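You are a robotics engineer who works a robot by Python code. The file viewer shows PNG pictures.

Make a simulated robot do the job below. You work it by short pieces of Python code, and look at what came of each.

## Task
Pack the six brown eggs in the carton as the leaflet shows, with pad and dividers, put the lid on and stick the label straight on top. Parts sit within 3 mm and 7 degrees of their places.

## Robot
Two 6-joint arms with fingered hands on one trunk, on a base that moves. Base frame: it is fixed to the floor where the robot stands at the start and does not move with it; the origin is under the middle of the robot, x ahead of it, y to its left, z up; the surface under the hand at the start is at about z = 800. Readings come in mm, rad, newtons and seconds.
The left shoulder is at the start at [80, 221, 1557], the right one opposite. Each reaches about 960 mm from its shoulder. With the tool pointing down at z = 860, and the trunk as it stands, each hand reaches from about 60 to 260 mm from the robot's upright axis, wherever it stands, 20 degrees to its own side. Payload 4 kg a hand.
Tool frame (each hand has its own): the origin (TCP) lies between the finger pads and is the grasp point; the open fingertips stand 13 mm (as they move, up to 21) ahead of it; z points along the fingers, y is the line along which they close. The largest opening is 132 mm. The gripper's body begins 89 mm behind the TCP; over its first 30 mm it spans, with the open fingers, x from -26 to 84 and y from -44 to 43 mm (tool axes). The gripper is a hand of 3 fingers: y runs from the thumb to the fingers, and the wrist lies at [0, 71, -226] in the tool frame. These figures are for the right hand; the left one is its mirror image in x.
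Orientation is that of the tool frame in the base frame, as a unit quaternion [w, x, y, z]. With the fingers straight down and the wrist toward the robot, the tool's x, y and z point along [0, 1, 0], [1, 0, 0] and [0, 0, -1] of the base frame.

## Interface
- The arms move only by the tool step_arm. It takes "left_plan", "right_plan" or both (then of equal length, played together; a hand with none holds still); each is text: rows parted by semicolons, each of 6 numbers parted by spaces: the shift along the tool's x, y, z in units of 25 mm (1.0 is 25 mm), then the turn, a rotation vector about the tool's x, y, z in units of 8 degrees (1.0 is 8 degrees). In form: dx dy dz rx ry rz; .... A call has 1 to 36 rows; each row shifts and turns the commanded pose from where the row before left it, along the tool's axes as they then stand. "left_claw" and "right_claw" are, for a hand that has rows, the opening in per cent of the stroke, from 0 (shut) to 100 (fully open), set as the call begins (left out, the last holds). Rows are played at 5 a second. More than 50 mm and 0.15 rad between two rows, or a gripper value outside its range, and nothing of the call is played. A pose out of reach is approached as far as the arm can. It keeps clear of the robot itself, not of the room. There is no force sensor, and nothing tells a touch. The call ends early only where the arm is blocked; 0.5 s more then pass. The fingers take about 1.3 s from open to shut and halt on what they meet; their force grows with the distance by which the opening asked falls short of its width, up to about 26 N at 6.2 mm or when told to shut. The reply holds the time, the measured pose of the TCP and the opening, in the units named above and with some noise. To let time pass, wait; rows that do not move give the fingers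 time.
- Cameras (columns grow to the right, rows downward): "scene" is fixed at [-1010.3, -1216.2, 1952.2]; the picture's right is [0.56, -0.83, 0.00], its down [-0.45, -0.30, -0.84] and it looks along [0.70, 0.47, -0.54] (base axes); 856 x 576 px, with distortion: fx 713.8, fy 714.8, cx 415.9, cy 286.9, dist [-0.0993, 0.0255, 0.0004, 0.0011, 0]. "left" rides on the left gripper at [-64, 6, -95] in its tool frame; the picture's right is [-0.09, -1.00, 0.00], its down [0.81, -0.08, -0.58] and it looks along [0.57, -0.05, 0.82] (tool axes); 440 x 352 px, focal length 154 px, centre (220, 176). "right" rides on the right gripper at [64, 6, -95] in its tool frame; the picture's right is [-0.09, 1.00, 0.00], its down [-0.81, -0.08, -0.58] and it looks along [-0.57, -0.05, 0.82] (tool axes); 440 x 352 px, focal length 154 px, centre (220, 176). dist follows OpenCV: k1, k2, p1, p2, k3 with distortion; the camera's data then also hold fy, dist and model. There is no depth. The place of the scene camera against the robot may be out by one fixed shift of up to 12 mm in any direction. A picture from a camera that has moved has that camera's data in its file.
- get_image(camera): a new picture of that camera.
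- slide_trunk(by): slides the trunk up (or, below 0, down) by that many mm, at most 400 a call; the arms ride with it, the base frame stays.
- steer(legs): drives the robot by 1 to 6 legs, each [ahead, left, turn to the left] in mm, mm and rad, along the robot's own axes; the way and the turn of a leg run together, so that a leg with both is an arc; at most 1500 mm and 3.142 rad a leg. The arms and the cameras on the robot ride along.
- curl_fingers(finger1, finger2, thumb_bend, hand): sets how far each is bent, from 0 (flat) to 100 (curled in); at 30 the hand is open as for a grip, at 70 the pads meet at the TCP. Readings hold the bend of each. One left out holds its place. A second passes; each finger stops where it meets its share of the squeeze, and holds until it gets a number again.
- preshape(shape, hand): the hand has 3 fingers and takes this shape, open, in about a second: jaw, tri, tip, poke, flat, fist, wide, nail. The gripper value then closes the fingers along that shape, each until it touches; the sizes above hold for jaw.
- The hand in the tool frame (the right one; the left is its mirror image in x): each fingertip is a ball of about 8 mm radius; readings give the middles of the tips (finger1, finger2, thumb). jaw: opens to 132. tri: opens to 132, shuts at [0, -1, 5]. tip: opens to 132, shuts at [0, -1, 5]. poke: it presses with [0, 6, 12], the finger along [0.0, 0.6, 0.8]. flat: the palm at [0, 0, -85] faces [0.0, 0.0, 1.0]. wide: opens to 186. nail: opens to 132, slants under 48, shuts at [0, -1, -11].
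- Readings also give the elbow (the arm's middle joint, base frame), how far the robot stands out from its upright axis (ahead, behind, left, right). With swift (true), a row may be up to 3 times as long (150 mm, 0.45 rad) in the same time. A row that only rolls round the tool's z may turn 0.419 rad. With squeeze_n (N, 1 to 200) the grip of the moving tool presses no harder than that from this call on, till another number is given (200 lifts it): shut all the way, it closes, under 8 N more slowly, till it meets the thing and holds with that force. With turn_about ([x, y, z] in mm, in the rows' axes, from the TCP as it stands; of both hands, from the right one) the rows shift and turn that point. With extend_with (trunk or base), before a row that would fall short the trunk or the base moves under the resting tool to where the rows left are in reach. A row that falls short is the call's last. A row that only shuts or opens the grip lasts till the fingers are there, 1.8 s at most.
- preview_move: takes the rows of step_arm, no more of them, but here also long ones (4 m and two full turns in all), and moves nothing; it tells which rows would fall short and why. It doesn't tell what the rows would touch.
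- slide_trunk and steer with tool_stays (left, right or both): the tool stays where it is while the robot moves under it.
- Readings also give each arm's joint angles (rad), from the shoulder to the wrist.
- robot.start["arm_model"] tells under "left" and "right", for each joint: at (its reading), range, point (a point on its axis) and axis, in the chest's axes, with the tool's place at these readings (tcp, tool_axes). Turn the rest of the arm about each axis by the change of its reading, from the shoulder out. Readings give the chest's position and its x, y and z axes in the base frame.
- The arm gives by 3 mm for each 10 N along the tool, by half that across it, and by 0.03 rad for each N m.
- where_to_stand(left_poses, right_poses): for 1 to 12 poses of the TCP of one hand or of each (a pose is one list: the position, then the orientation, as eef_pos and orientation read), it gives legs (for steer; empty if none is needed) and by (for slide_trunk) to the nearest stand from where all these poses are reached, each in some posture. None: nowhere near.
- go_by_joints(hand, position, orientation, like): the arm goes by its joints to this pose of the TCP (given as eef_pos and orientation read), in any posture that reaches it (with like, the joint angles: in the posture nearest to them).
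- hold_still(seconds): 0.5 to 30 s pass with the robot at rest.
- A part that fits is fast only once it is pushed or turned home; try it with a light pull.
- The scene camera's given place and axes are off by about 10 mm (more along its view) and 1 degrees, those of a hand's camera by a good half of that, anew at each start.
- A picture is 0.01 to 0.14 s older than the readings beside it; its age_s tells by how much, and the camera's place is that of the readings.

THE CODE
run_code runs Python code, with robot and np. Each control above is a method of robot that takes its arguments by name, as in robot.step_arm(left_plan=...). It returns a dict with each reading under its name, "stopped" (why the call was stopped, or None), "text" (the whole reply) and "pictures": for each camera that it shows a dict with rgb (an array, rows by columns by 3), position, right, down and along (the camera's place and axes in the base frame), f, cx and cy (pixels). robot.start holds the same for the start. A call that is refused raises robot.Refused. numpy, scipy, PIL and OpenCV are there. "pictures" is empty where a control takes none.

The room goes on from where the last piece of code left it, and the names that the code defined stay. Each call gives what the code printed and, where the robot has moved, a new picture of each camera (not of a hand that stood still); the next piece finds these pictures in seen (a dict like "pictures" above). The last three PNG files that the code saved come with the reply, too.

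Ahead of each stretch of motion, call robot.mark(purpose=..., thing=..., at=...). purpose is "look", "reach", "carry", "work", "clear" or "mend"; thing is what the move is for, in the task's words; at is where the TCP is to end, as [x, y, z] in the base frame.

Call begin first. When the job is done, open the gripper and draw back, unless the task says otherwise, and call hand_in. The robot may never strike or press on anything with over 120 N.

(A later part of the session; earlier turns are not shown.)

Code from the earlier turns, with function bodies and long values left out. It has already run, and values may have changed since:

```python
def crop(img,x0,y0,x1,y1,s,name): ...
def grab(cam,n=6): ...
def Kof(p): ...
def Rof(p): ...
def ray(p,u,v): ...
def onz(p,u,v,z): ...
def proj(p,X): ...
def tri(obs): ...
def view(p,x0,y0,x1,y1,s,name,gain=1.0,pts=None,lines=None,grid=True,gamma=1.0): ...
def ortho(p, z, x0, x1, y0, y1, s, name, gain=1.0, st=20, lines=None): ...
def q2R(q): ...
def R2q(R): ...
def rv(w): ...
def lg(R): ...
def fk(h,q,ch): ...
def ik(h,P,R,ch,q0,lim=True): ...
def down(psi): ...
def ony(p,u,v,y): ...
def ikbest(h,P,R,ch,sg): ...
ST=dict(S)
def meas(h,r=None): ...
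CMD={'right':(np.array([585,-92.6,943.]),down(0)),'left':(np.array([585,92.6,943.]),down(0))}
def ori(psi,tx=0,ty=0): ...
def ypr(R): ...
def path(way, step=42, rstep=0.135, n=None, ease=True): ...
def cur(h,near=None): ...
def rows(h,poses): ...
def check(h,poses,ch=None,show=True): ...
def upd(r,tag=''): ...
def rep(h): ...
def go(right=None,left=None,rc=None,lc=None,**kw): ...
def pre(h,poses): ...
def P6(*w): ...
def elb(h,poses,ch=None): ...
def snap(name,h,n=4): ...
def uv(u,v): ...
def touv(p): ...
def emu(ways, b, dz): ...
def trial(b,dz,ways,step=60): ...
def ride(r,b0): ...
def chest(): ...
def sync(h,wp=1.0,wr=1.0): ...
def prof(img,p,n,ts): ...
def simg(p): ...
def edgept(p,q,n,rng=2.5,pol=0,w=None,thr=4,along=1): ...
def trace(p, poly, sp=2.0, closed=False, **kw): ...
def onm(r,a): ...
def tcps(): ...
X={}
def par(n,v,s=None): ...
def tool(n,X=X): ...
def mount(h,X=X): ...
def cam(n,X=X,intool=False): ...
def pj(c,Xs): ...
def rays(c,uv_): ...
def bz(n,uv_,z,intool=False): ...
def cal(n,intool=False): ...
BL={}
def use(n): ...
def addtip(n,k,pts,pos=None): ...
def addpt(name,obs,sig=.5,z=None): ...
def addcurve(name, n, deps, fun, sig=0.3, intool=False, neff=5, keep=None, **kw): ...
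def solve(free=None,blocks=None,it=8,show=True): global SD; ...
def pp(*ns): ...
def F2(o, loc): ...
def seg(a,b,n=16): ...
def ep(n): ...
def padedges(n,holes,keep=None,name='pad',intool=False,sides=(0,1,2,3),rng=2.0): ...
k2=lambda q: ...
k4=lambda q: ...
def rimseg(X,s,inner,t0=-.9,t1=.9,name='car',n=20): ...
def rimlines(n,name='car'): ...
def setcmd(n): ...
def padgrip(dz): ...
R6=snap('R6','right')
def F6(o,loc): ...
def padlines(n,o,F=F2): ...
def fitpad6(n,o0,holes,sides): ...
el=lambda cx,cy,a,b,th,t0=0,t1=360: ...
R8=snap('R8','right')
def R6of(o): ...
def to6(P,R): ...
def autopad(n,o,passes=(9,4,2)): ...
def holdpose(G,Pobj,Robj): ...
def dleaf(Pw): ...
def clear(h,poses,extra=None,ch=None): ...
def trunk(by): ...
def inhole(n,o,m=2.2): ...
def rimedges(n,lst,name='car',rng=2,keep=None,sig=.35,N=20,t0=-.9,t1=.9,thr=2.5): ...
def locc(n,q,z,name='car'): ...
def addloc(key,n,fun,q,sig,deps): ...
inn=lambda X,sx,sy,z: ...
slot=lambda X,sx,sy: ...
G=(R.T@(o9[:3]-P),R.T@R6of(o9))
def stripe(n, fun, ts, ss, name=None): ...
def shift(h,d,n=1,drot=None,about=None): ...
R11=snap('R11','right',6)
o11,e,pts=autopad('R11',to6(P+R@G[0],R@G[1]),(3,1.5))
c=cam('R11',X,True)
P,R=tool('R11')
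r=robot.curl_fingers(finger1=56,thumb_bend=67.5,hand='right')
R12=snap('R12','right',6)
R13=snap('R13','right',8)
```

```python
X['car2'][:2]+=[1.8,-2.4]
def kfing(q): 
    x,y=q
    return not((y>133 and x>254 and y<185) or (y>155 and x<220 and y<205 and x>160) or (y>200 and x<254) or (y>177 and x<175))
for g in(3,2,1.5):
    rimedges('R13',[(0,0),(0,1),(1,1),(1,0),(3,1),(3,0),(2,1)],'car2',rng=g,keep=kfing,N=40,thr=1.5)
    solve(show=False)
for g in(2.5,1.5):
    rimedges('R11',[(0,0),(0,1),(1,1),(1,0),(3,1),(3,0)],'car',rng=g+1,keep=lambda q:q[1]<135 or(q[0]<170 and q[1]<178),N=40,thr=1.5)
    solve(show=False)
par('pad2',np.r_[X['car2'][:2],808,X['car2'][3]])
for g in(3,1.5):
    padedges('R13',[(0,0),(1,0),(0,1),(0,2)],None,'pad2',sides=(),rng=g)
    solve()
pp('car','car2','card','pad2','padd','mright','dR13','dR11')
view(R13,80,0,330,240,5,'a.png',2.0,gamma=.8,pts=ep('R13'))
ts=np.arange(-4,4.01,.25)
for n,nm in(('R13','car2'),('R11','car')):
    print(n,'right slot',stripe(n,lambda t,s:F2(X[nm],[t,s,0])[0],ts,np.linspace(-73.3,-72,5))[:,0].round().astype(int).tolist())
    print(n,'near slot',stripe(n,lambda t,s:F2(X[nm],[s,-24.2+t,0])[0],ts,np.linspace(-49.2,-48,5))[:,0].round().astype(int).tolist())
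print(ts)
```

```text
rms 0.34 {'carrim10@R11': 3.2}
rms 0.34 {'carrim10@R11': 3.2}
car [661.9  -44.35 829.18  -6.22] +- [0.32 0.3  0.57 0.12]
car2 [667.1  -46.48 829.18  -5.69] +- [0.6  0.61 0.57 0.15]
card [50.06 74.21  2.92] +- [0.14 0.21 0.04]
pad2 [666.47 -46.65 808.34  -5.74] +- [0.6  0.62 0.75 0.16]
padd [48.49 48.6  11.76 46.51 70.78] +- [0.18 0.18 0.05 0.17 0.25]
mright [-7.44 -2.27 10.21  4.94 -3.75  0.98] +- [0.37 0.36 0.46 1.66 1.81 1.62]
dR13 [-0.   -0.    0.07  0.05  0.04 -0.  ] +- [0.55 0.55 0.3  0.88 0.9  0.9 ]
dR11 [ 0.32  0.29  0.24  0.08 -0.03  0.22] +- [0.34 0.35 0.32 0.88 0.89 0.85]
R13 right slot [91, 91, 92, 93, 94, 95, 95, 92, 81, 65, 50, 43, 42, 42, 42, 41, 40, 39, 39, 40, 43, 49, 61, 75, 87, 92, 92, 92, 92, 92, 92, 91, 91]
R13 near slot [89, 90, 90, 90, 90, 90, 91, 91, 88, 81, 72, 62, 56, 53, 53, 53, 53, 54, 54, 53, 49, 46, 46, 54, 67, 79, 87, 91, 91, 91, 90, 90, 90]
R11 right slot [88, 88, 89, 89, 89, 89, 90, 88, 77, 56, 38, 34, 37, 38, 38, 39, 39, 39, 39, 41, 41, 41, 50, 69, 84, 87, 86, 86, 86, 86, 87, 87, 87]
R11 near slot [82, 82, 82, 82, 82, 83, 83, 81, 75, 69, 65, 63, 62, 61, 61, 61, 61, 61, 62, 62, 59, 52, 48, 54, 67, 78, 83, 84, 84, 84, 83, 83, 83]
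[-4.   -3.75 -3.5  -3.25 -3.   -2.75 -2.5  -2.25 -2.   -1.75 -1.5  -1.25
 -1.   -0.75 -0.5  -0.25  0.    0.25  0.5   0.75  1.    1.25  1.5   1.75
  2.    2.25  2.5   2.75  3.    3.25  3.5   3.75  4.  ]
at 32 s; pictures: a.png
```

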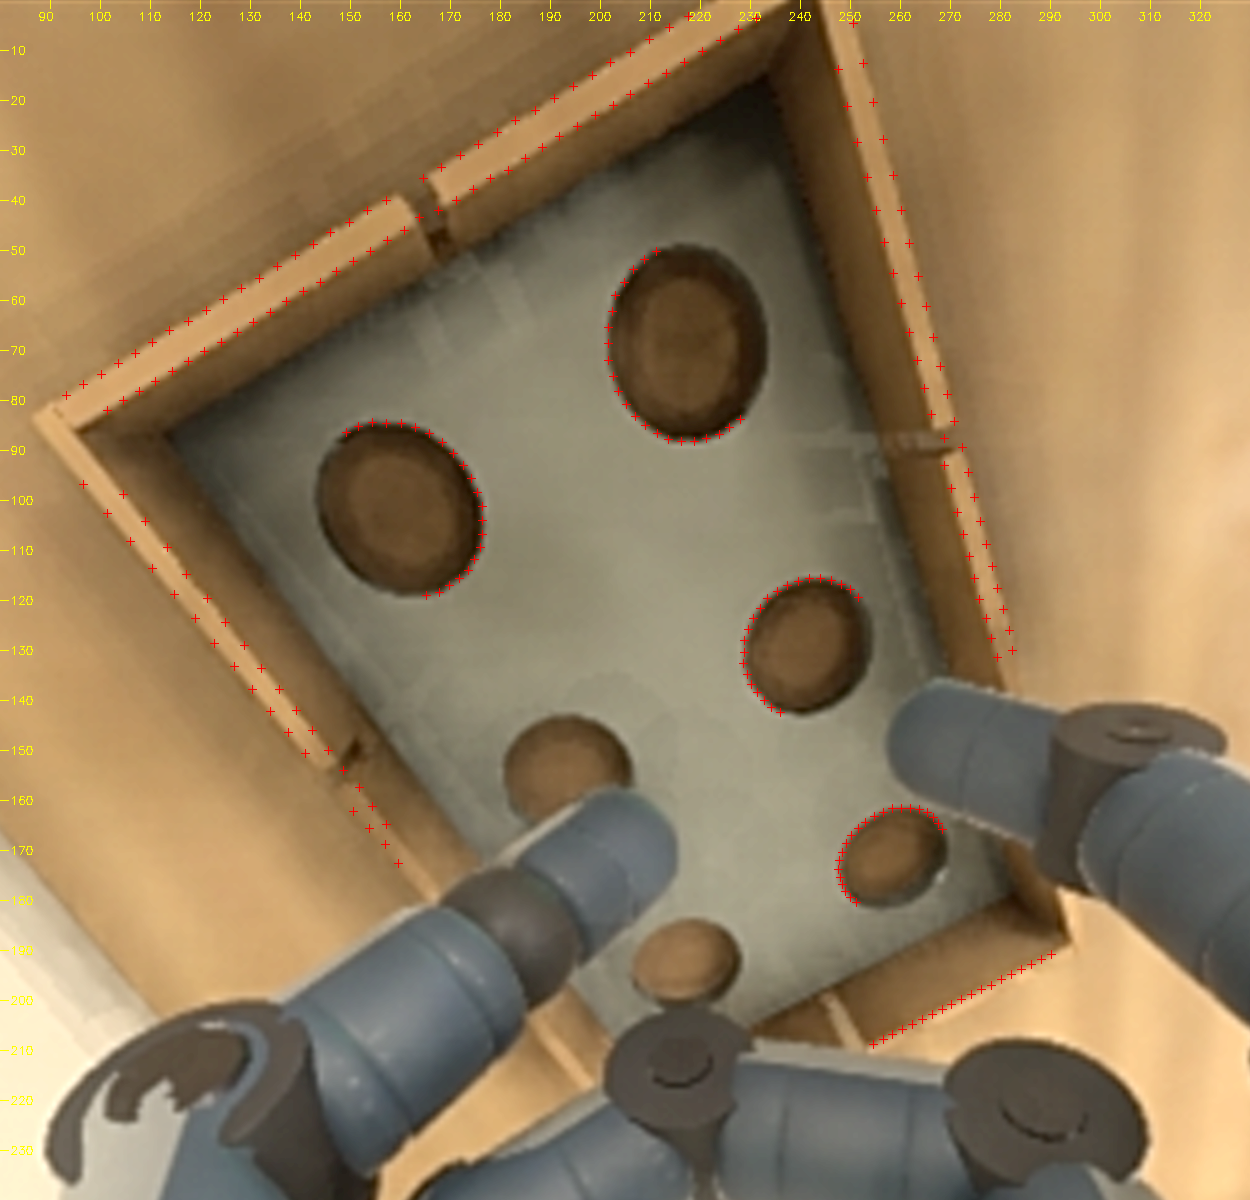

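```python
BL.pop('carrim10@R11',None)
for n in('R4','R5','R8'): use(n)
BL['same45']=(['dR4','dR5'],lambda X:np.r_[tool('R4',X)[0]-tool('R5',X)[0],1000*lg(tool('R4',X)[1]@tool('R5',X)[1].T)]/.05)
print(bz('R5',[(293.3,52.7),(358,22.7),(348,156),(390,162),(424,42.5),(403,113.5)],828))
print(bz('R5',[(283,56),(338,30),(336,149),(374,154.5)],806))
view(R8,290,0,440,180,6,'a.png',1.5);view(R6,295,0,440,180,6,'b.png',1.5)
```

```text
[[ 296.58 -587.11  828.  ]
 [ 333.87 -597.53  828.  ]
 [ 307.41 -692.83  828.  ]
 [ 338.43 -725.02  828.  ]
 [ 365.99 -633.96  828.  ]
 [ 351.88 -678.48  828.  ]]
[[ 296.81 -587.97  806.  ]
 [ 335.15 -598.46  806.  ]
 [ 308.39 -697.3   806.  ]
 [ 339.92 -729.95  806.  ]]
at 32 s; pictures: a.png, b.png
```

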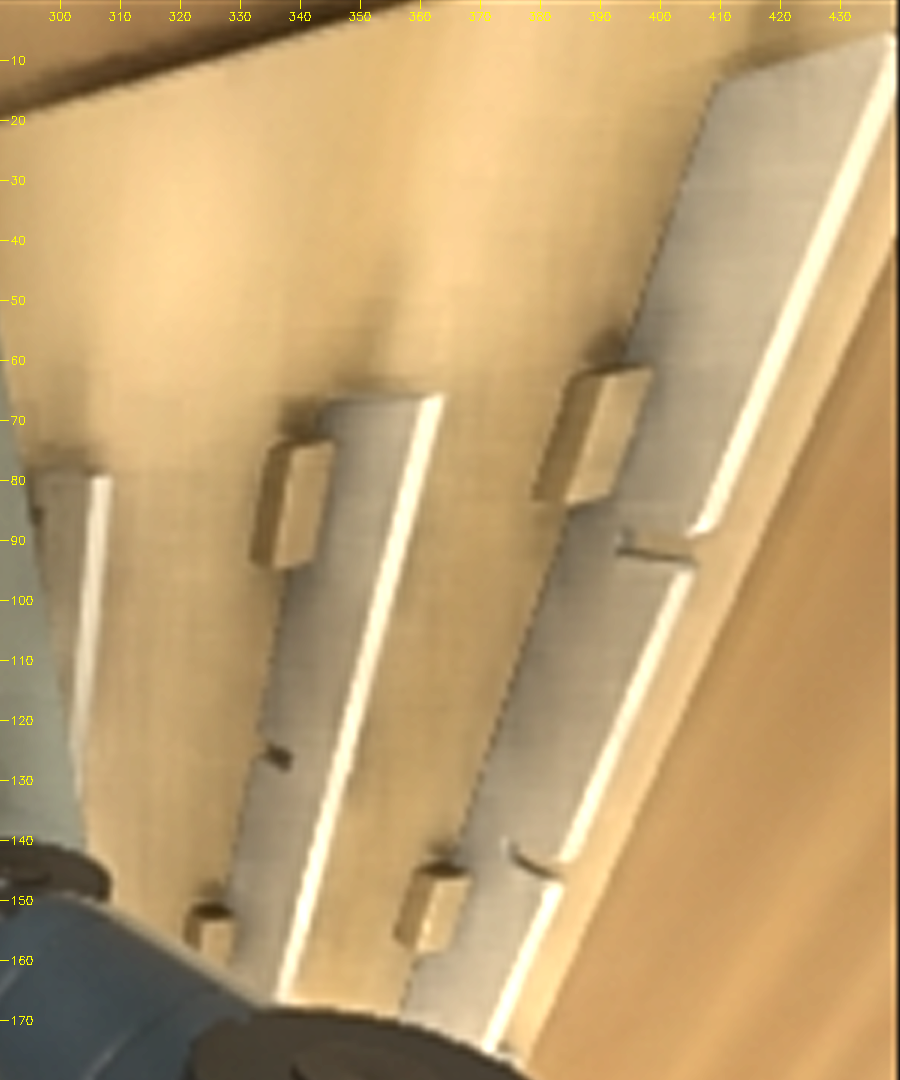

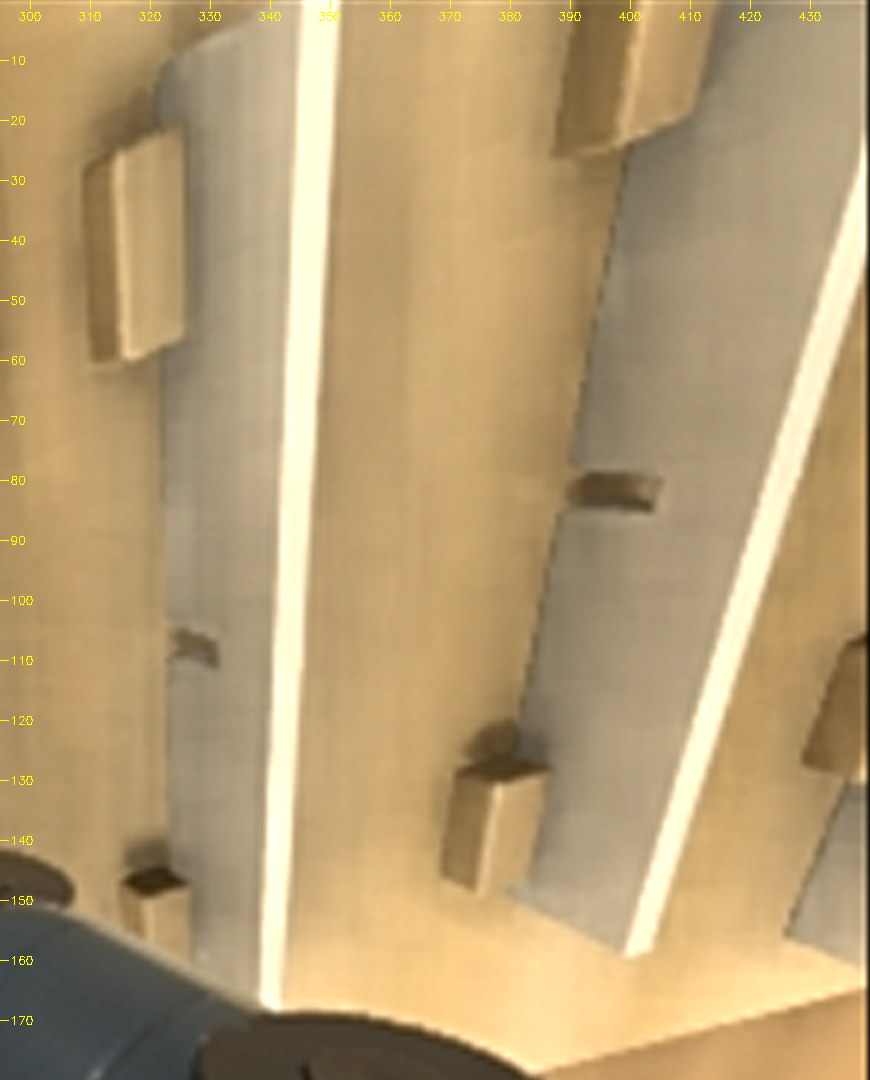

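```python
# divider frame: x across (depth), y along; origin middle of the top edge
par('dvL',[359,-656,827,-16]);par('dv2',[320.6,-645,827,-15.5]);par('dv1',[283.5,-635,827,-15.5])
par('dvd',[1.25,74.2,50,20,24.2],[.4,3,3,3,.5])  # half thickness, half long, half short, height, notch
def dpt(name,n,fun,q,sig=.6): addloc(name+str(q),n,lambda X:F2(X[name],fun(X['dvd'])),q,sig,[name,'dvd'])
dpt('dvL','R5',lambda d:[0,d[4],0],(423.7,42.5));dpt('dvL','R5',lambda d:[0,-d[4],0],(403,113.5));dpt('dvL','R5',lambda d:[0,-d[1],0],(389.7,162.3))
dpt('dvL','R8',lambda d:[0,d[4],0],(405.3,91.7));dpt('dvL','R8',lambda d:[0,-d[4],0],(383,145));dpt('dvL','R8',lambda d:[-d[0],d[1],0],(437,6),1);dpt('dvL','R8',lambda d:[-d[0],d[1],-d[3]],(409.3,14),1)
dpt('dvL','R5',lambda d:[-d[0],-d[1],-d[3]],(373.7,154.7));dpt('dvL','R6',lambda d:[-d[0],-d[1],-d[3]],(426,156))
dpt('dv2','R5',lambda d:[0,d[2],0],(358.3,22.5));dpt('dv2','R5',lambda d:[0,-d[2],0],(348,156.2));dpt('dv2','R8',lambda d:[0,d[2],0],(361.8,65.7));dpt('dv2','R6',lambda d:[0,-d[2],0],(401.3,159.3));dpt('dv2','R2',lambda d:[0,-d[2],0],(425.7,136.3),1)
dpt('dv2','R6',lambda d:[-d[0],0,-d[3]],(389.3,81.3),.8);dpt('dv2','R8',lambda d:[-d[0],0,-d[3]],(333.7,125),.8)
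dpt('dv1','R5',lambda d:[0,d[2],0],(293.2,52.7));dpt('dv1','R8',lambda d:[0,d[2],0],(306.5,79.2));dpt('dv1','R2',lambda d:[0,-d[2],0],(394.3,138.3),.8);dpt('dv1','R3',lambda d:[0,-d[2],0],(404.5,73.7),.8)
dpt('dv1','R6',lambda d:[-d[0],0,-d[3]],(323,106.7),.8);dpt('dv1','R6',lambda d:[-d[0],d[2],-d[3]],(321.3,10.5),1)
solve()
def dvedges(name,n,k,rng=1.5,keep=None,t0=-.92,t1=.92,intool=False):
    for s in(-1,1):
        f=lambda X,s=s:F2(X[name],seg([s*X['dvd'][0],t0*X['dvd'][k],0],[s*X['dvd'][0],t1*X['dvd'][k],0],30))
        c=cam(n);q=pj(c,f(X));q2=pj(c,f(X,-s));t=q[16]-q[14];pol=np.sign(np.array([-t[1],t[0]])@(q2[15]-q[15]))
        addcurve(f'{name}top{s}',n,[name,'dvd'],f,rng=rng,pol=pol,keep=keep,thr=6,sig=.3)
for g in(2,1.2):
    for name,k,ns in(('dvL',1,('R5','R8')),('dv2',2,('R5','R6','R8')),('dv1',2,('R5','R6','R3','R2'))):
        for n in ns: dvedges(name,n,k,g,keep=lambda q:q[1]<(138 if q[0]<320 else 165))
    solve()
pp('dvL','dv2','dv1','dvd','mright')
```

```text
rms 0.34 {'dvL(423.7, 42.5)@R5': 2.3}
rms 0.35 {}
rms 0.35 {}
dvL [ 361.41 -658.54  824.51  -15.72] +- [1.41 1.24 1.7  0.17]
dv2 [ 321.77 -646.65  826.02  -15.7 ] +- [0.59 0.58 0.82 0.16]
dv1 [ 283.37 -635.83  825.96  -15.7 ] +- [0.45 0.5  0.75 0.15]
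dvd [ 1.29 74.81 50.19 19.1  24.28] +- [0.02 0.82 0.27 0.3  0.31]
mright [-7.5  -2.22 10.22  5.31 -4.05  0.96] +- [0.36 0.35 0.46 1.58 1.75 1.57]
at 32 s; pictures: none, as the robot has not moved
```

```python
BL['dvz']=(['dvL','dv1','dv2'],lambda X:np.array([X['dvL'][2]-X['dv1'][2],X['dv2'][2]-X['dv1'][2]])/.1);solve();pp('dvL','dv2','dv1','dvd')
setcmd('R13')
def dvgrip(name,dz=0,off=0,depth=6.0,ty=0):
    o=X[name];R=ori(o[3],0,ty);P=F2(o,[0,off,-depth+dz])[0]-R@[0,0,4.8];return list(P)+[o[3],0,ty]
pr=path([cur('right',160),[640,-25,890,152,-6,3],uv(470,95)+[915,138,0,0],uv(430,-130)+[915,100,0,0],uv(440,-290)+[915,48,0,0],uv(445,-420)+[900,12,0,0],uv(490,-535)+[870,-10,0,0],dvgrip('dvL',28)],step=46,rstep=.145)
check('right',pr+[P6(*dvgrip('dvL'))]);clear('right',pr+[P6(*dvgrip('dvL'))]);pre('right',pr)
```

```text
rms 0.35 {}
dvL [ 360.3  -657.57  825.9   -15.72] +- [0.71 0.63 0.74 0.17]
dv2 [ 321.85 -646.72  825.91  -15.69] +- [0.56 0.55 0.74 0.16]
dv1 [ 283.4  -635.87  825.91  -15.7 ] +- [0.44 0.5  0.74 0.15]
dvd [ 1.29 74.18 50.22 19.15 24.09] +- [0.02 0.44 0.26 0.29 0.23]
right 27 0.86/5 0.73/5 0.63/5 0.54/5 0.42/5 0.30/5 0.23/5 0.21/5 0.21/5 0.23/5 0.24/5 0.24/5 0.24/5 0.23/5 0.22/5 0.20/5 0.19/5 0.18/5 0.16/5 0.15/5 0.13/5 0.11/5 0.10/5 0.11/5 0.14/5 0.16/5 0.25/5 [ 0.79  0.36  0.    0.87 -0.48 -1.75 -0.73]
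leaflet gap [61, 41, 45, 72, 64, 64, 64, 72, 77, 81, 80, 79, 78, 76, 74, 72, 69, 63, 57, 51, 42, 29, 27, 61, 52, 44, 37] wall gap 43.0
every row is in reach
right fingertips at the last pose, as now bent (base frame): [[393.0, -654.0, 846.0], [336.0, -663.0, 895.0], [347.0, -654.0, 847.0]]
at 32 s; pictures: scene
```

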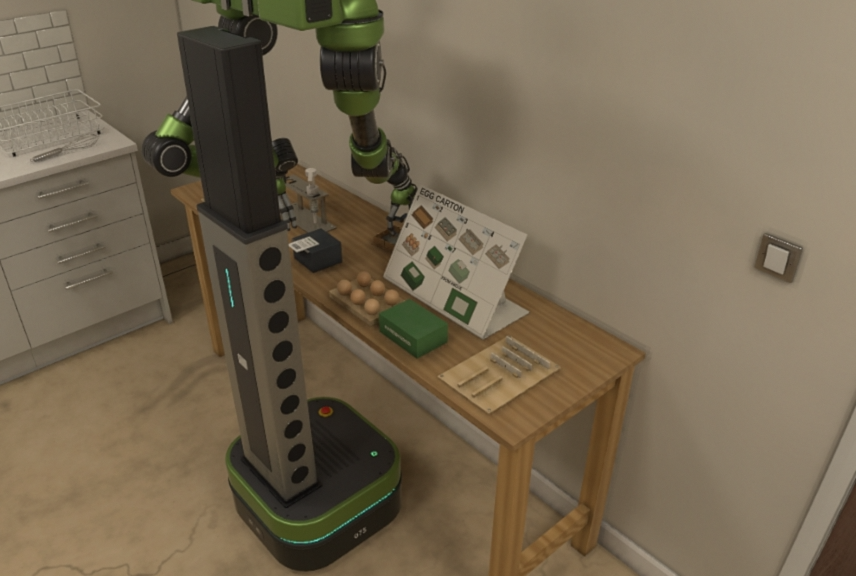

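```python
robot.mark(purpose='reach',thing='long divider',at=dvgrip('dvL')[:3])
r=go(pr,rc=16,squeeze_n=200);print(ST['right_fingertips'],ST['right_shape'])
R14=snap('R14','right',6);use('R14')
kf=lambda q:q[1]<133
for g in(4,1.5):
    dvedges('dvL','R14',1,g,keep=kf);dvedges('dv2','R14',2,g,keep=kf);dvedges('dv1','R14',2,g,keep=kf);solve()
pp('dvL','dR14')
def dvlines(n,name,k):
    d=X['dvd'];return [pj(cam(n),F2(X[name],[[d[0],d[k],0],[d[0],-d[k],0],[-d[0],-d[k],0],[-d[0],d[k],0],[d[0],d[k],0]]))]
view(R14,60,0,330,260,4.5,'a.png',1.3,pts=ep('R14'),lines=dvlines('R14','dvL',1))
P,R=tool('R14');print((P+R14['tips']@R.T-X['dvL'][:3])@rv([0,0,np.radians(X['dvL'][3])]),ypr(R))
```

```text
right t 38.9 meas [ 361.2 -659.2  851.2] [-15.69  -0.05   0.25] | meas-cmd [ 0.9  -1.63 -1.5 ] [ 0.23 -0.11  0.04] | w 21.4 bend [63.0, 64.0, 63.0] q [0.792, 0.311, 0.0, 1.035, -0.483, -1.852, -0.789] chest [169.4, -33.0, 1536.5] stopped None
[[11.7, 19.1, 5.3], [-12.4, 18.3, 4.9], [0.0, -20.0, 4.7]] jaw
rms 0.35 {}
rms 0.35 {}
dvL [ 360.65 -657.78  825.84  -15.69] +- [0.46 0.54 0.61 0.15]
dR14 [-0.19  0.05 -0.37 -0.06 -0.07 -0.07] +- [0.46 0.54 0.39 0.9  0.89 0.88]
[[ 19.84  10.83  20.26]
 [ 19.03 -13.27  20.56]
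 [-19.27  -0.87  20.78]] [-15.7   -0.04   0.23]
at 39 s; pictures: scene, right, a.png
```

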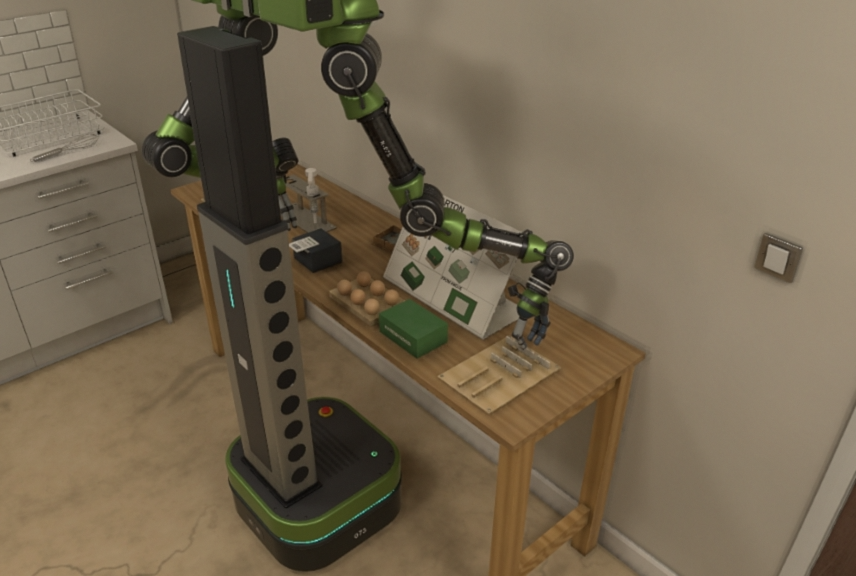

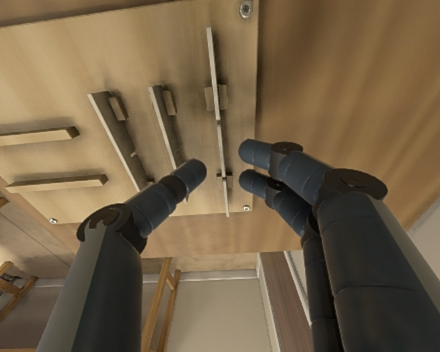

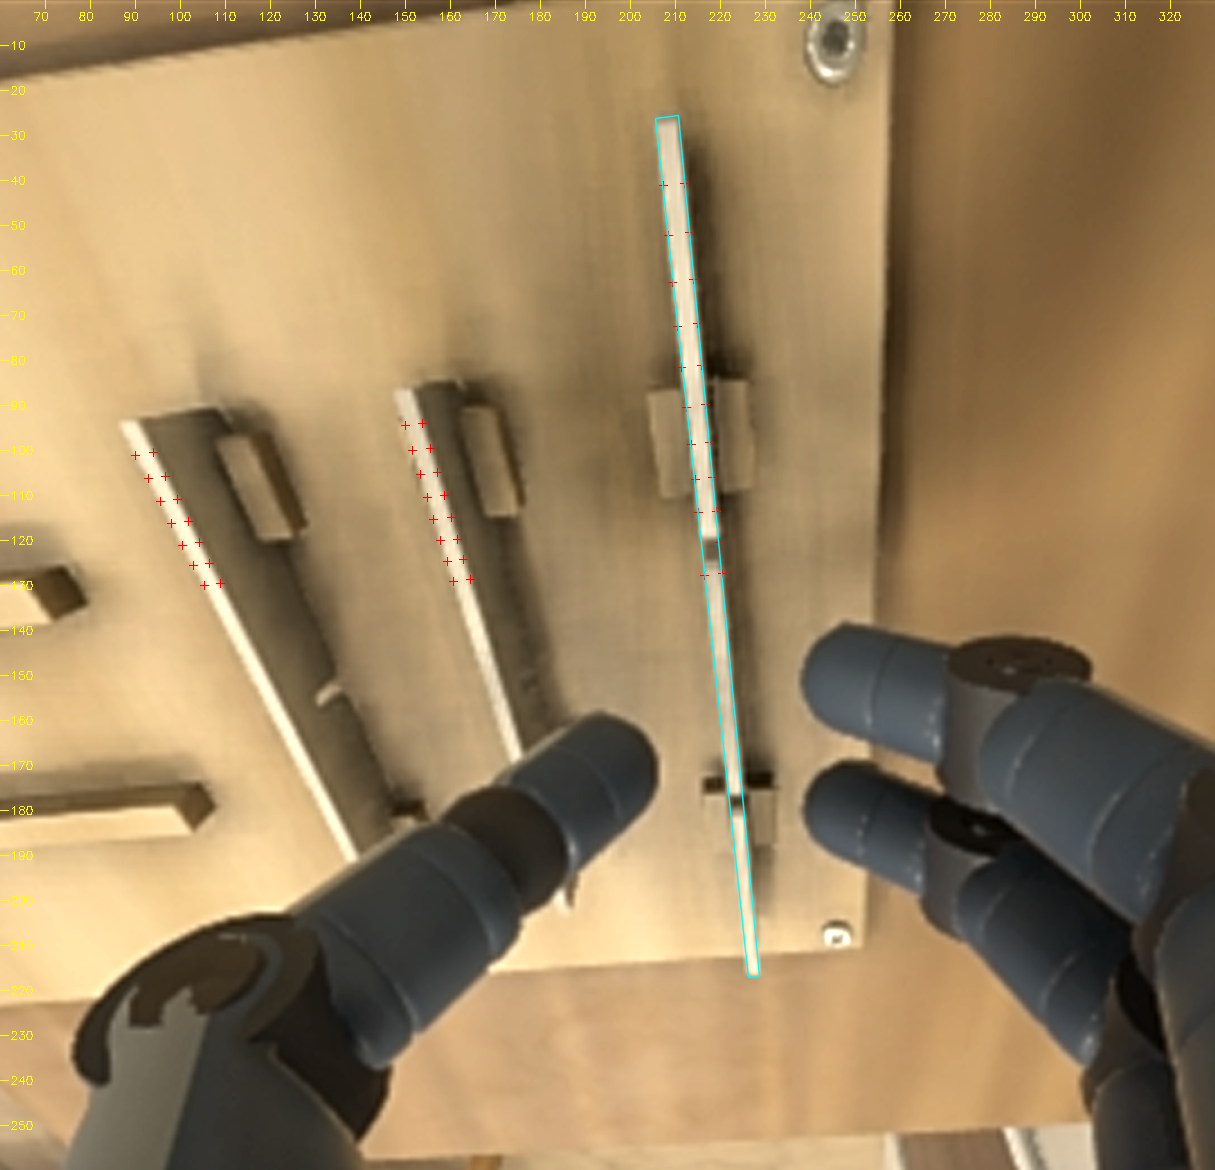

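```python
dpt('dvL','R14',lambda d:[0,d[1],0],(208.3,26.3),.4);dpt('dvL','R14',lambda d:[0,-d[1],0],(227.5,216.8),.4);dpt('dvL','R14',lambda d:[0,d[4],0],(218,122),.4);dpt('dvL','R14',lambda d:[0,-d[4],0],(223.7,178.3),.4)
addpt('scrFR',[('R14',246,207.8)],.6);addpt('scrNR',[('R14',52.5,221)],1)
solve();pp('dvL','dvd','dR14')
setcmd('R14');a=dvgrip('dvL');a[0]+=.3
r=go(path([cur('right'),a],step=12),rc=11)
r=go([CMD['right']],rc=0);print(ST['right_fingertips'])
robot.mark(purpose='carry',thing='long divider',at=[667,-46,828])
r=go(shift('right',[0,0,8])+shift('right',[0,0,22])+shift('right',[0,0,34]));print(ST['right_fingertips'])
R15=snap('R15','right',6);use('R15')
view(R15,150,0,290,260,5,'a.png',1.3)
```

```text
rms 0.36 {}
dvL [ 360.69 -657.72  825.82  -15.68] +- [0.45 0.47 0.61 0.13]
dvd [ 1.3  74.09 50.28 19.14 24.22] +- [0.02 0.3  0.23 0.28 0.18]
dR14 [-0.19 -0.08 -0.27  0.   -0.19 -0.16] +- [0.44 0.38 0.37 0.88 0.89 0.85]
right t 40.0 meas [ 360.6 -656.4  824.5] [-15.69   0.04   0.32] | meas-cmd [-0.39  1.32 -0.12] [ 0.32 -0.04 -0.01] | w 13.8 bend [66.0, 66.0, 65.0] q [0.791, 0.344, 0.0, 0.902, -0.471, -1.765, -0.74] chest [169.4, -33.1, 1536.5] stopped None
right t 41.2 meas [ 361.  -656.4  824. ] [-15.69  -0.12   0.34] | meas-cmd [ 0.01  1.32 -0.62] [ 0.3  -0.2  -0.01] | w 0.3 bend [71.0, 71.0, 73.0] q [0.791, 0.344, 0.0, 0.902, -0.471, -1.763, -0.74] chest [169.7, -33.3, 1536.4] stopped None
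[[11.6, 6.3, 5.3], [-12.1, 6.0, 5.6], [0.1, -7.4, 2.8]]
right t 42.3 meas [ 359.8 -656.5  858.8] [-15.69  -0.05   0.25] | meas-cmd [-1.19  1.22  0.18] [ 0.23 -0.11 -0.01] | w 0.2 bend [71.0, 71.0, 74.0] q [0.791, 0.295, 0.0, 1.08, -0.487, -1.878, -0.803] chest [169.3, -32.9, 1536.5] stopped None
[[11.6, 6.3, 5.3], [-11.3, 7.0, 5.4], [0.1, -7.4, 2.8]]
at 42 s; pictures: scene, right, a.png
```

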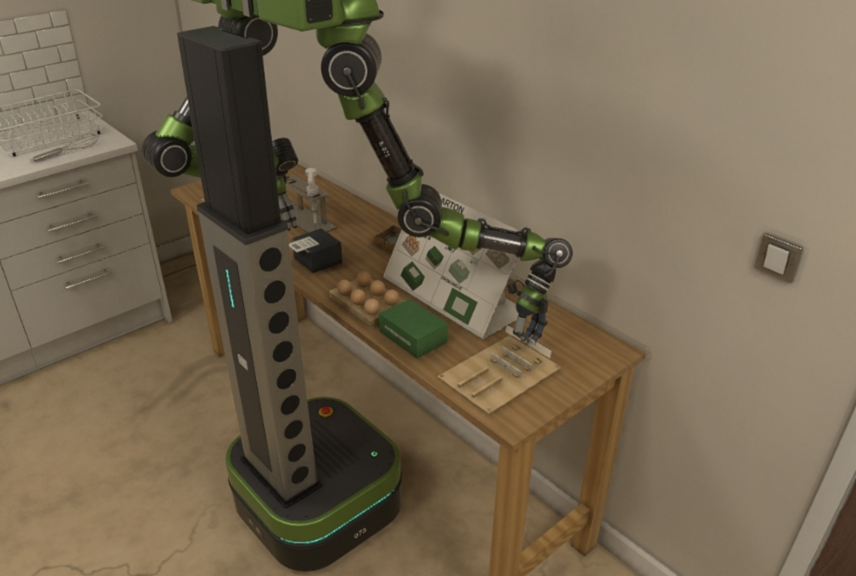

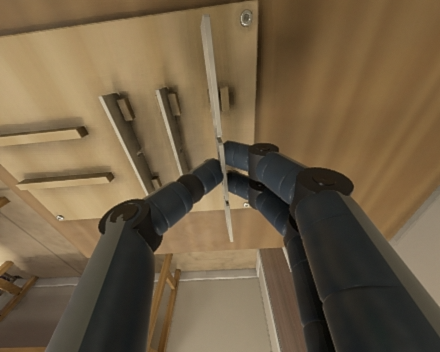

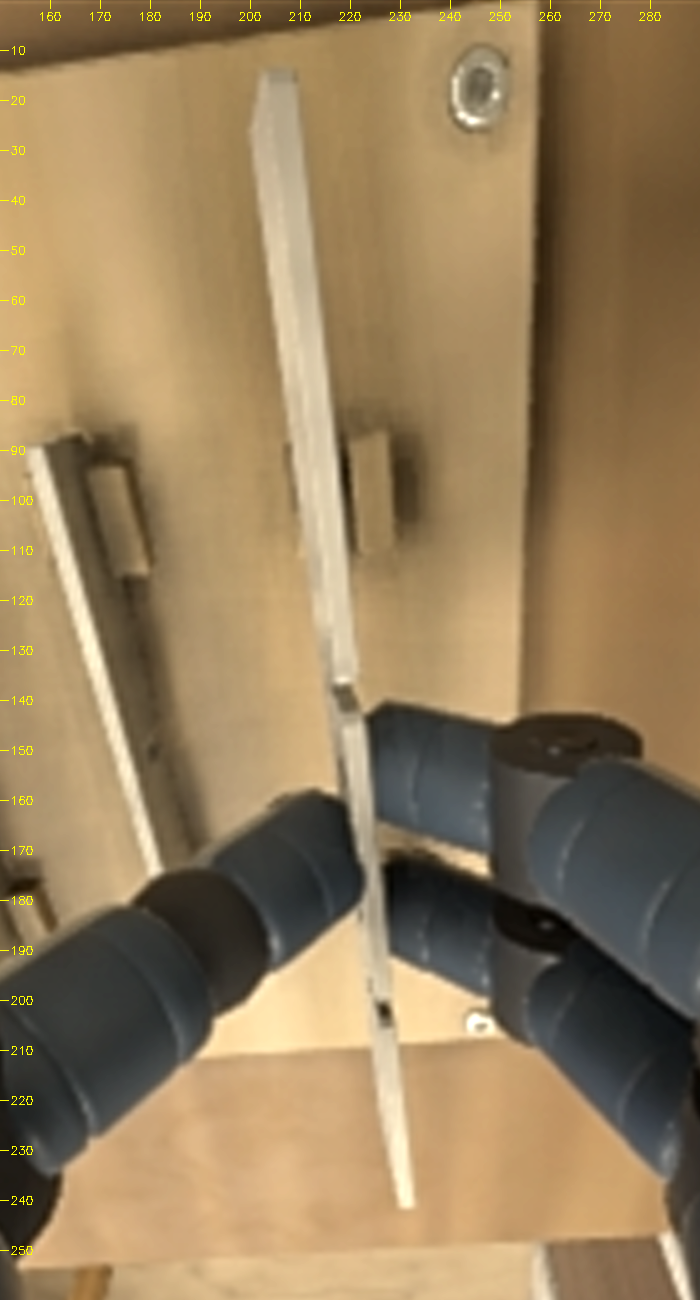

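```python
WT=np.array([[0,1,0],[1,0,0],[0,0,-1.]])  # upright tool frame -> tool frame
def held(X,name,loc): return F6(X[name],loc)@WT.T
def hpt(name,n,fun,q,sig=.4):
    BL[f'{name}{q}@{n}']=([name],lambda X:(pj(cam(n,X,True),held(X,name,fun(X['dvd'])))[0]-q)/sig)
def hedge(name,n,k,s,bottom,pol,rng,keep=None,t0=-.97,t1=.97,tag='',thr=3,w=None):
    f=lambda X:held(X,name,seg([s*X['dvd'][0],t1*X['dvd'][k],-bottom*X['dvd'][3]],[s*X['dvd'][0],t0*X['dvd'][k],-bottom*X['dvd'][3]],50))
    addcurve(f'{name}e{s}{bottom}{tag}',n,[name],f,rng=rng,pol=pol,w=w,keep=keep,intool=True,thr=thr,sig=.25,neff=8)
def hlines(name,n,k):
    d=X['dvd'];c=cam(n,X,True);L=[]
    for z in(0,-d[3]): L.append(pj(c,held(X,name,[[d[0],d[k],z],[d[0],-d[k],z],[-d[0],-d[k],z],[-d[0],d[k],z],[d[0],d[k],z]])))
    return L
par('hL',[0.5,0,1.2,0,0,9],[5,5,5,5,5,8])
hpt('hL','R15',lambda d:[d[0],d[1],0],(208.8,13.8));hpt('hL','R15',lambda d:[-d[0],d[1],0],(202.3,14.3));hpt('hL','R15',lambda d:[-d[0],d[1],-d[3]],(200,25.5),1.0)
hpt('hL','R15',lambda d:[0,-d[1],0],(231.2,241.3));hpt('hL','R15',lambda d:[0,d[4],0],(219,139.7),.6);hpt('hL','R15',lambda d:[0,-d[4],0],(226.7,202.3),.6)
solve(['hL'],show=False);pp('hL')
kk=lambda q:q[1]<84 or 113<q[1]<135 or q[1]>210
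for g in(2,1):
    hedge('hL','R15',1,1,0,1,g,kk,w=[0,0,1]);hedge('hL','R15',1,-1,1,-1,g,kk,w=[0,0,1]);solve(['hL']);pp('hL')
view(R15,185,0,245,130,9,'a.png',1.3,pts=ep('R15'),lines=hlines('hL','R15',1));view(R15,200,130,250,250,9,'b.png',1.3,pts=ep('R15'))
```

```text
hL [ 0.63 -0.37  2.43  0.63 -0.08  8.47] +- [0.16 0.15 0.31 0.13 0.37 1.45]
rms 0.49 {}
hL [ 0.75 -0.37  2.44  0.76 -0.05  8.61] +- [0.05 0.15 0.31 0.04 0.36 0.23]
rms 0.55 {}
hL [ 0.75 -0.37  2.43  0.76 -0.06  8.64] +- [0.05 0.15 0.31 0.04 0.36 0.23]
at 42 s; pictures: a.png, b.png
```

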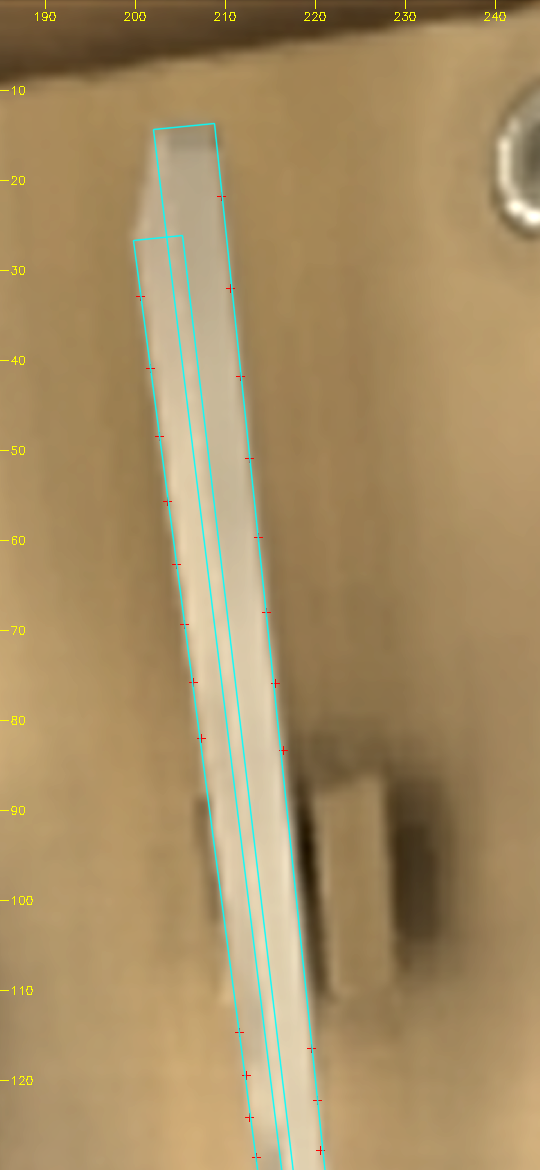

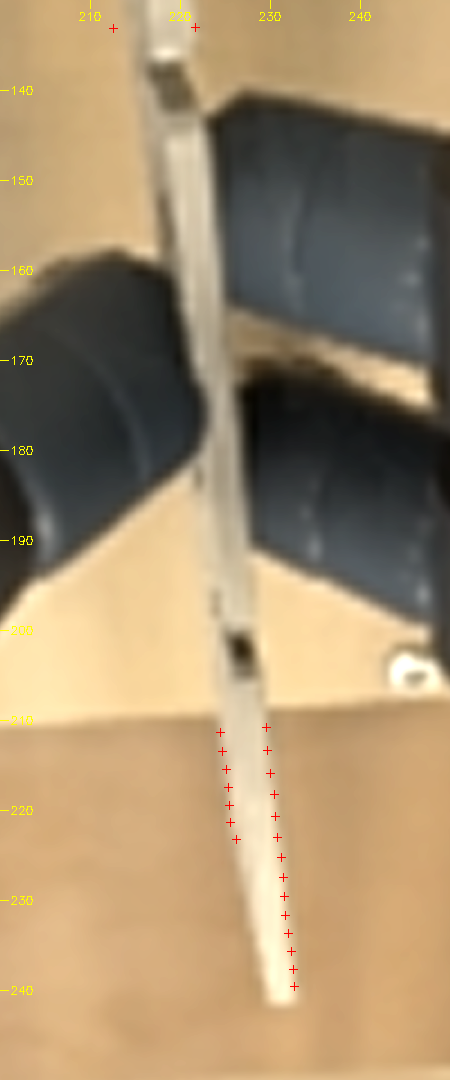

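```python
def Gof(name): return (WT@X[name][:3],WT@R6of(X[name]))
def dvtarget(hn,cn,ztop,v=0,rot=180):
    o=X[cn];return holdpose(Gof(hn),F2(o,[0,v,ztop])[0],rv([0,0,np.radians(o[3]+rot)]))
tg=dvtarget('hL','car2',24);tf=dvtarget('hL','car2',-1);print(tg)
setcmd('R15')
dvpts=held(X,'hL',np.vstack([seg([0,-74,0],[0,74,0],9),seg([0,-74,-19],[0,74,-19],9)]))
pr=path([cur('right'),uv(465,-525)+[885,-8,0,0],uv(435,-420)+[915,14,0,0],uv(440,-290)+[920,48,0,0],uv(430,-130)+[915,100,0,0],uv(470,100)+[912,143,-2,0],[630,-20,885,168,-6,0],tg],step=46,rstep=.145)
for dz in(0,-30):
    ch=chest();ch[2]+=dz;check('right',pr+[P6(*tf)],ch)
clear('right',pr,dvpts);pre('right',pr+[P6(*tf)])
```

```text
[np.float64(667.4285094730617), np.float64(-46.88040496903671), np.float64(850.6715105966887), np.float64(173.56376150717114), np.float64(-8.642858880904758), np.float64(0.17371229325707566)]
right 27 0.11/5 0.09/5 0.08/5 0.09/5 0.12/5 0.14/5 0.15/5 0.16/5 0.17/5 0.18/5 0.20/5 0.21/5 0.23/5 0.23/5 0.24/5 0.22/5 0.21/5 0.23/5 0.28/5 0.37/5 0.49/5 0.64/5 0.78/5 0.79/6 0.65/6 0.61/6 0.66/6 [-0.72  0.43  0.    0.8  -0.41 -0.8  -2.34]
right 27 0.03/5 0.01/5 0.01/5 0.02/5 0.05/5 0.08/5 0.09/5 0.09/5 0.10/5 0.12/5 0.13/5 0.15/5 0.16/5 0.17/5 0.17/5 0.15/5 0.15/5 0.16/5 0.21/5 0.30/5 0.43/5 0.57/5 0.70/5 0.74/6 0.61/6 0.56/6 0.60/6 [-0.72  0.38  0.    0.97 -0.37 -0.91 -2.4 ]
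leaflet gap [50, 66, 42, 44, 56, 50, 41, 32, 28, 26, 26, 27, 29, 32, 36, 41, 46, 68, 60, 68, 71, 45, 35, 44, 63, 49] wall gap 35.0
every row is in reach
right fingertips at the last pose, as now bent (base frame): [[659.0, -58.0, 819.0], [660.0, -34.0, 818.0], [673.0, -48.0, 819.0]]
at 42 s; pictures: scene
```

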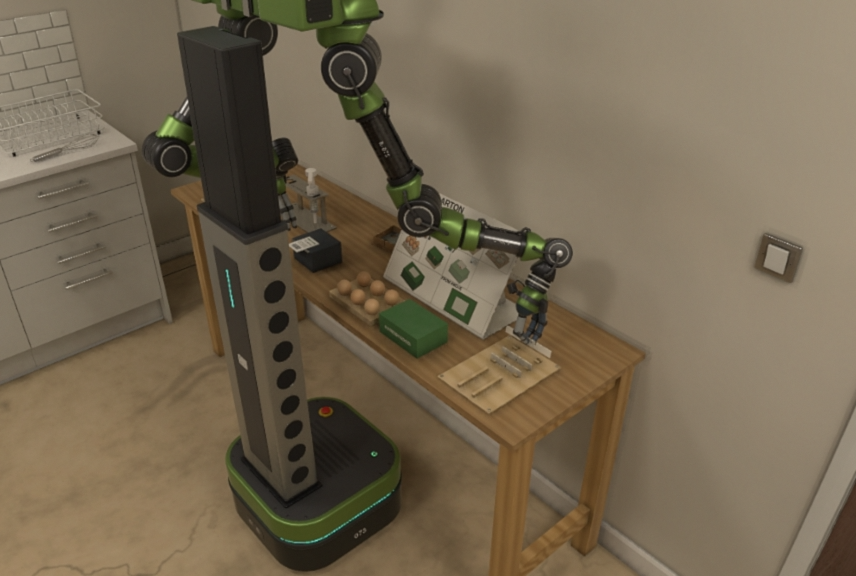

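```python
tg=dvtarget('hL','car2',25.5)
pr=path([cur('right'),uv(465,-525)+[885,-8,0,0],uv(435,-420)+[915,14,0,0],uv(440,-290)+[920,48,0,0],uv(430,-130)+[915,100,0,0],uv(470,100)+[912,143,-2,0],[635,-25,885,168,-6,0],tg],step=46,rstep=.145)
r=go(pr);print(ST['right_fingertips'])
R16=snap('R16','right',8);use('R16')
view(R16,120,0,330,260,5,'a.png',2.0,gamma=.8,lines=rimlines('R16','car2')+hlines('hL','R16',1))
```

```text
right t 48.2 meas [666.9 -45.2 849.1] [173.45  -8.57   0.65] | meas-cmd [-0.53  1.68 -3.07] [-0.48 -0.02 -0.04] | w 0.2 bend [71.0, 71.0, 74.0] q [-0.728, 0.37, 0.0, 0.963, -0.382, -0.901, -2.386] chest [169.0, -30.0, 1537.1] stopped None
[[11.6, 6.3, 5.3], [-11.9, 6.4, 4.9], [0.1, -7.4, 2.8]]
at 48 s; pictures: scene, right, a.png
```

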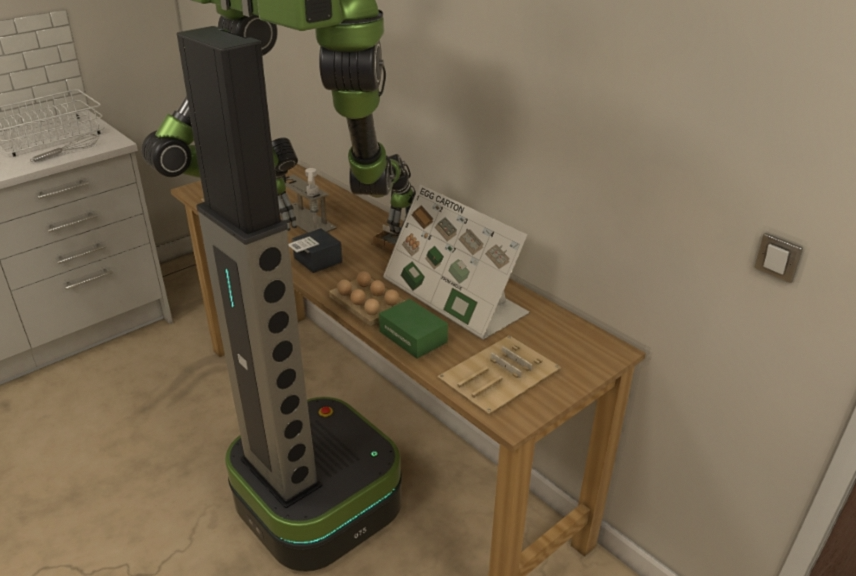

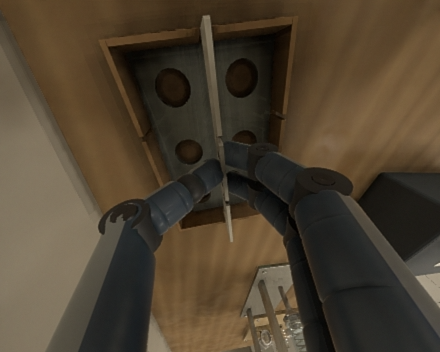

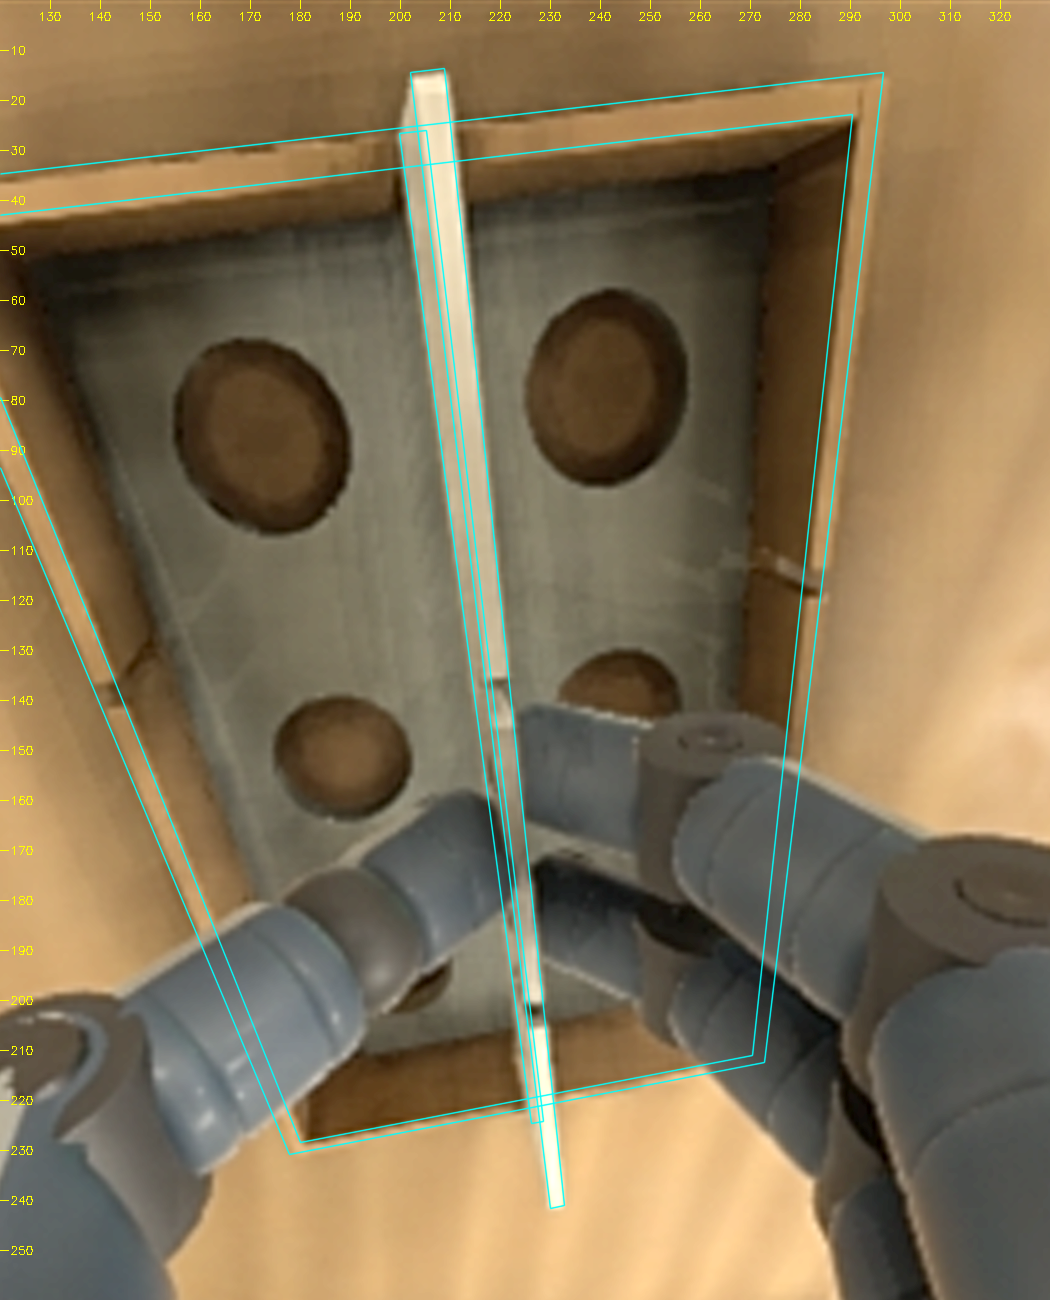

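```python
def kclosed(q):
    x,y=q
    if 195+y*.12<x<216+y*.08: return False
    if x>218 and y>138 and (x>244+(y-200)*1.1 or y<200): return False
    if x<225 and 155<y and (y<200 or x<183): return y<175 and x<165
    return True
for g in(2.5,1.3):
    rimedges('R16',[(0,0),(0,1),(1,1),(3,1),(3,0),(2,1),(1,0)],'car2',rng=g,keep=kclosed,N=40,thr=2)
    for k in('car2rim10@R16',): BL.pop(k,None)
    padedges('R16',[(0,0),(1,0),(1,1)],None,'pad2',sides=(),rng=g)
    solve()
pp('car2','dR16','card')
par('hL2',X['hL'],[1,.5,.5,1,.5,2])
hpt('hL2','R16',lambda d:[0,d[1],0],(205.7,14.2));hpt('hL2','R16',lambda d:[0,-d[1],0],(231.5,241.3));hpt('hL2','R16',lambda d:[0,d[4],0],(219.5,139.7),.8);hpt('hL2','R16',lambda d:[0,-d[4],0],(227,202.5),.6)
kk=lambda q:q[1]<135 or q[1]>204
for g in(1.5,1):
    hedge('hL2','R16',1,1,0,1,g,kk,w=[0,0,1]);hedge('hL2','R16',1,-1,1,-1,g,kk,w=[0,0,1]);solve(['hL2']);pp('hL2')
def rel(hn,n,cn,k):
    P,R=tool(n);d=X['dvd'];pts=held(X,hn,[[0,d[k],-d[3]],[0,-d[k],-d[3]],[0,d[k],0],[0,-d[k],0]])
    return (P+pts@R.T-X[cn][:3])@rv([0,0,np.radians(X[cn][3])])
print(rel('hL2','R16','car2',1))
view(R16,90,0,310,250,5,'a.png',2.0,gamma=.8,pts=ep('R16'))
```

```text
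rms 0.37 {}
rms 0.37 {'car2rim01@R16': 1.9}
car2 [666.75 -46.19 829.3   -5.64] +- [0.41 0.46 0.53 0.1 ]
dR16 [ 0.25 -0.28 -0.41  0.22 -0.15 -0.63] +- [0.39 0.39 0.27 0.86 0.89 0.81]
card [50.08 74.19  2.93] +- [0.13 0.19 0.03]
rms 0.47 {}
hL2 [ 0.91 -0.35  2.43  0.54 -0.18  9.85] +- [0.05 0.14 0.28 0.05 0.31 0.23]
rms 0.48 {}
hL2 [ 0.9  -0.34  2.43  0.53 -0.19  9.89] +- [0.05 0.14 0.28 0.05 0.31 0.24]
[[ -0.03 -73.5    3.66]
 [  0.66  74.71   2.88]
 [ -0.47 -73.4   22.8 ]
 [  0.22  74.82  22.02]]
at 48 s; pictures: a.png
```

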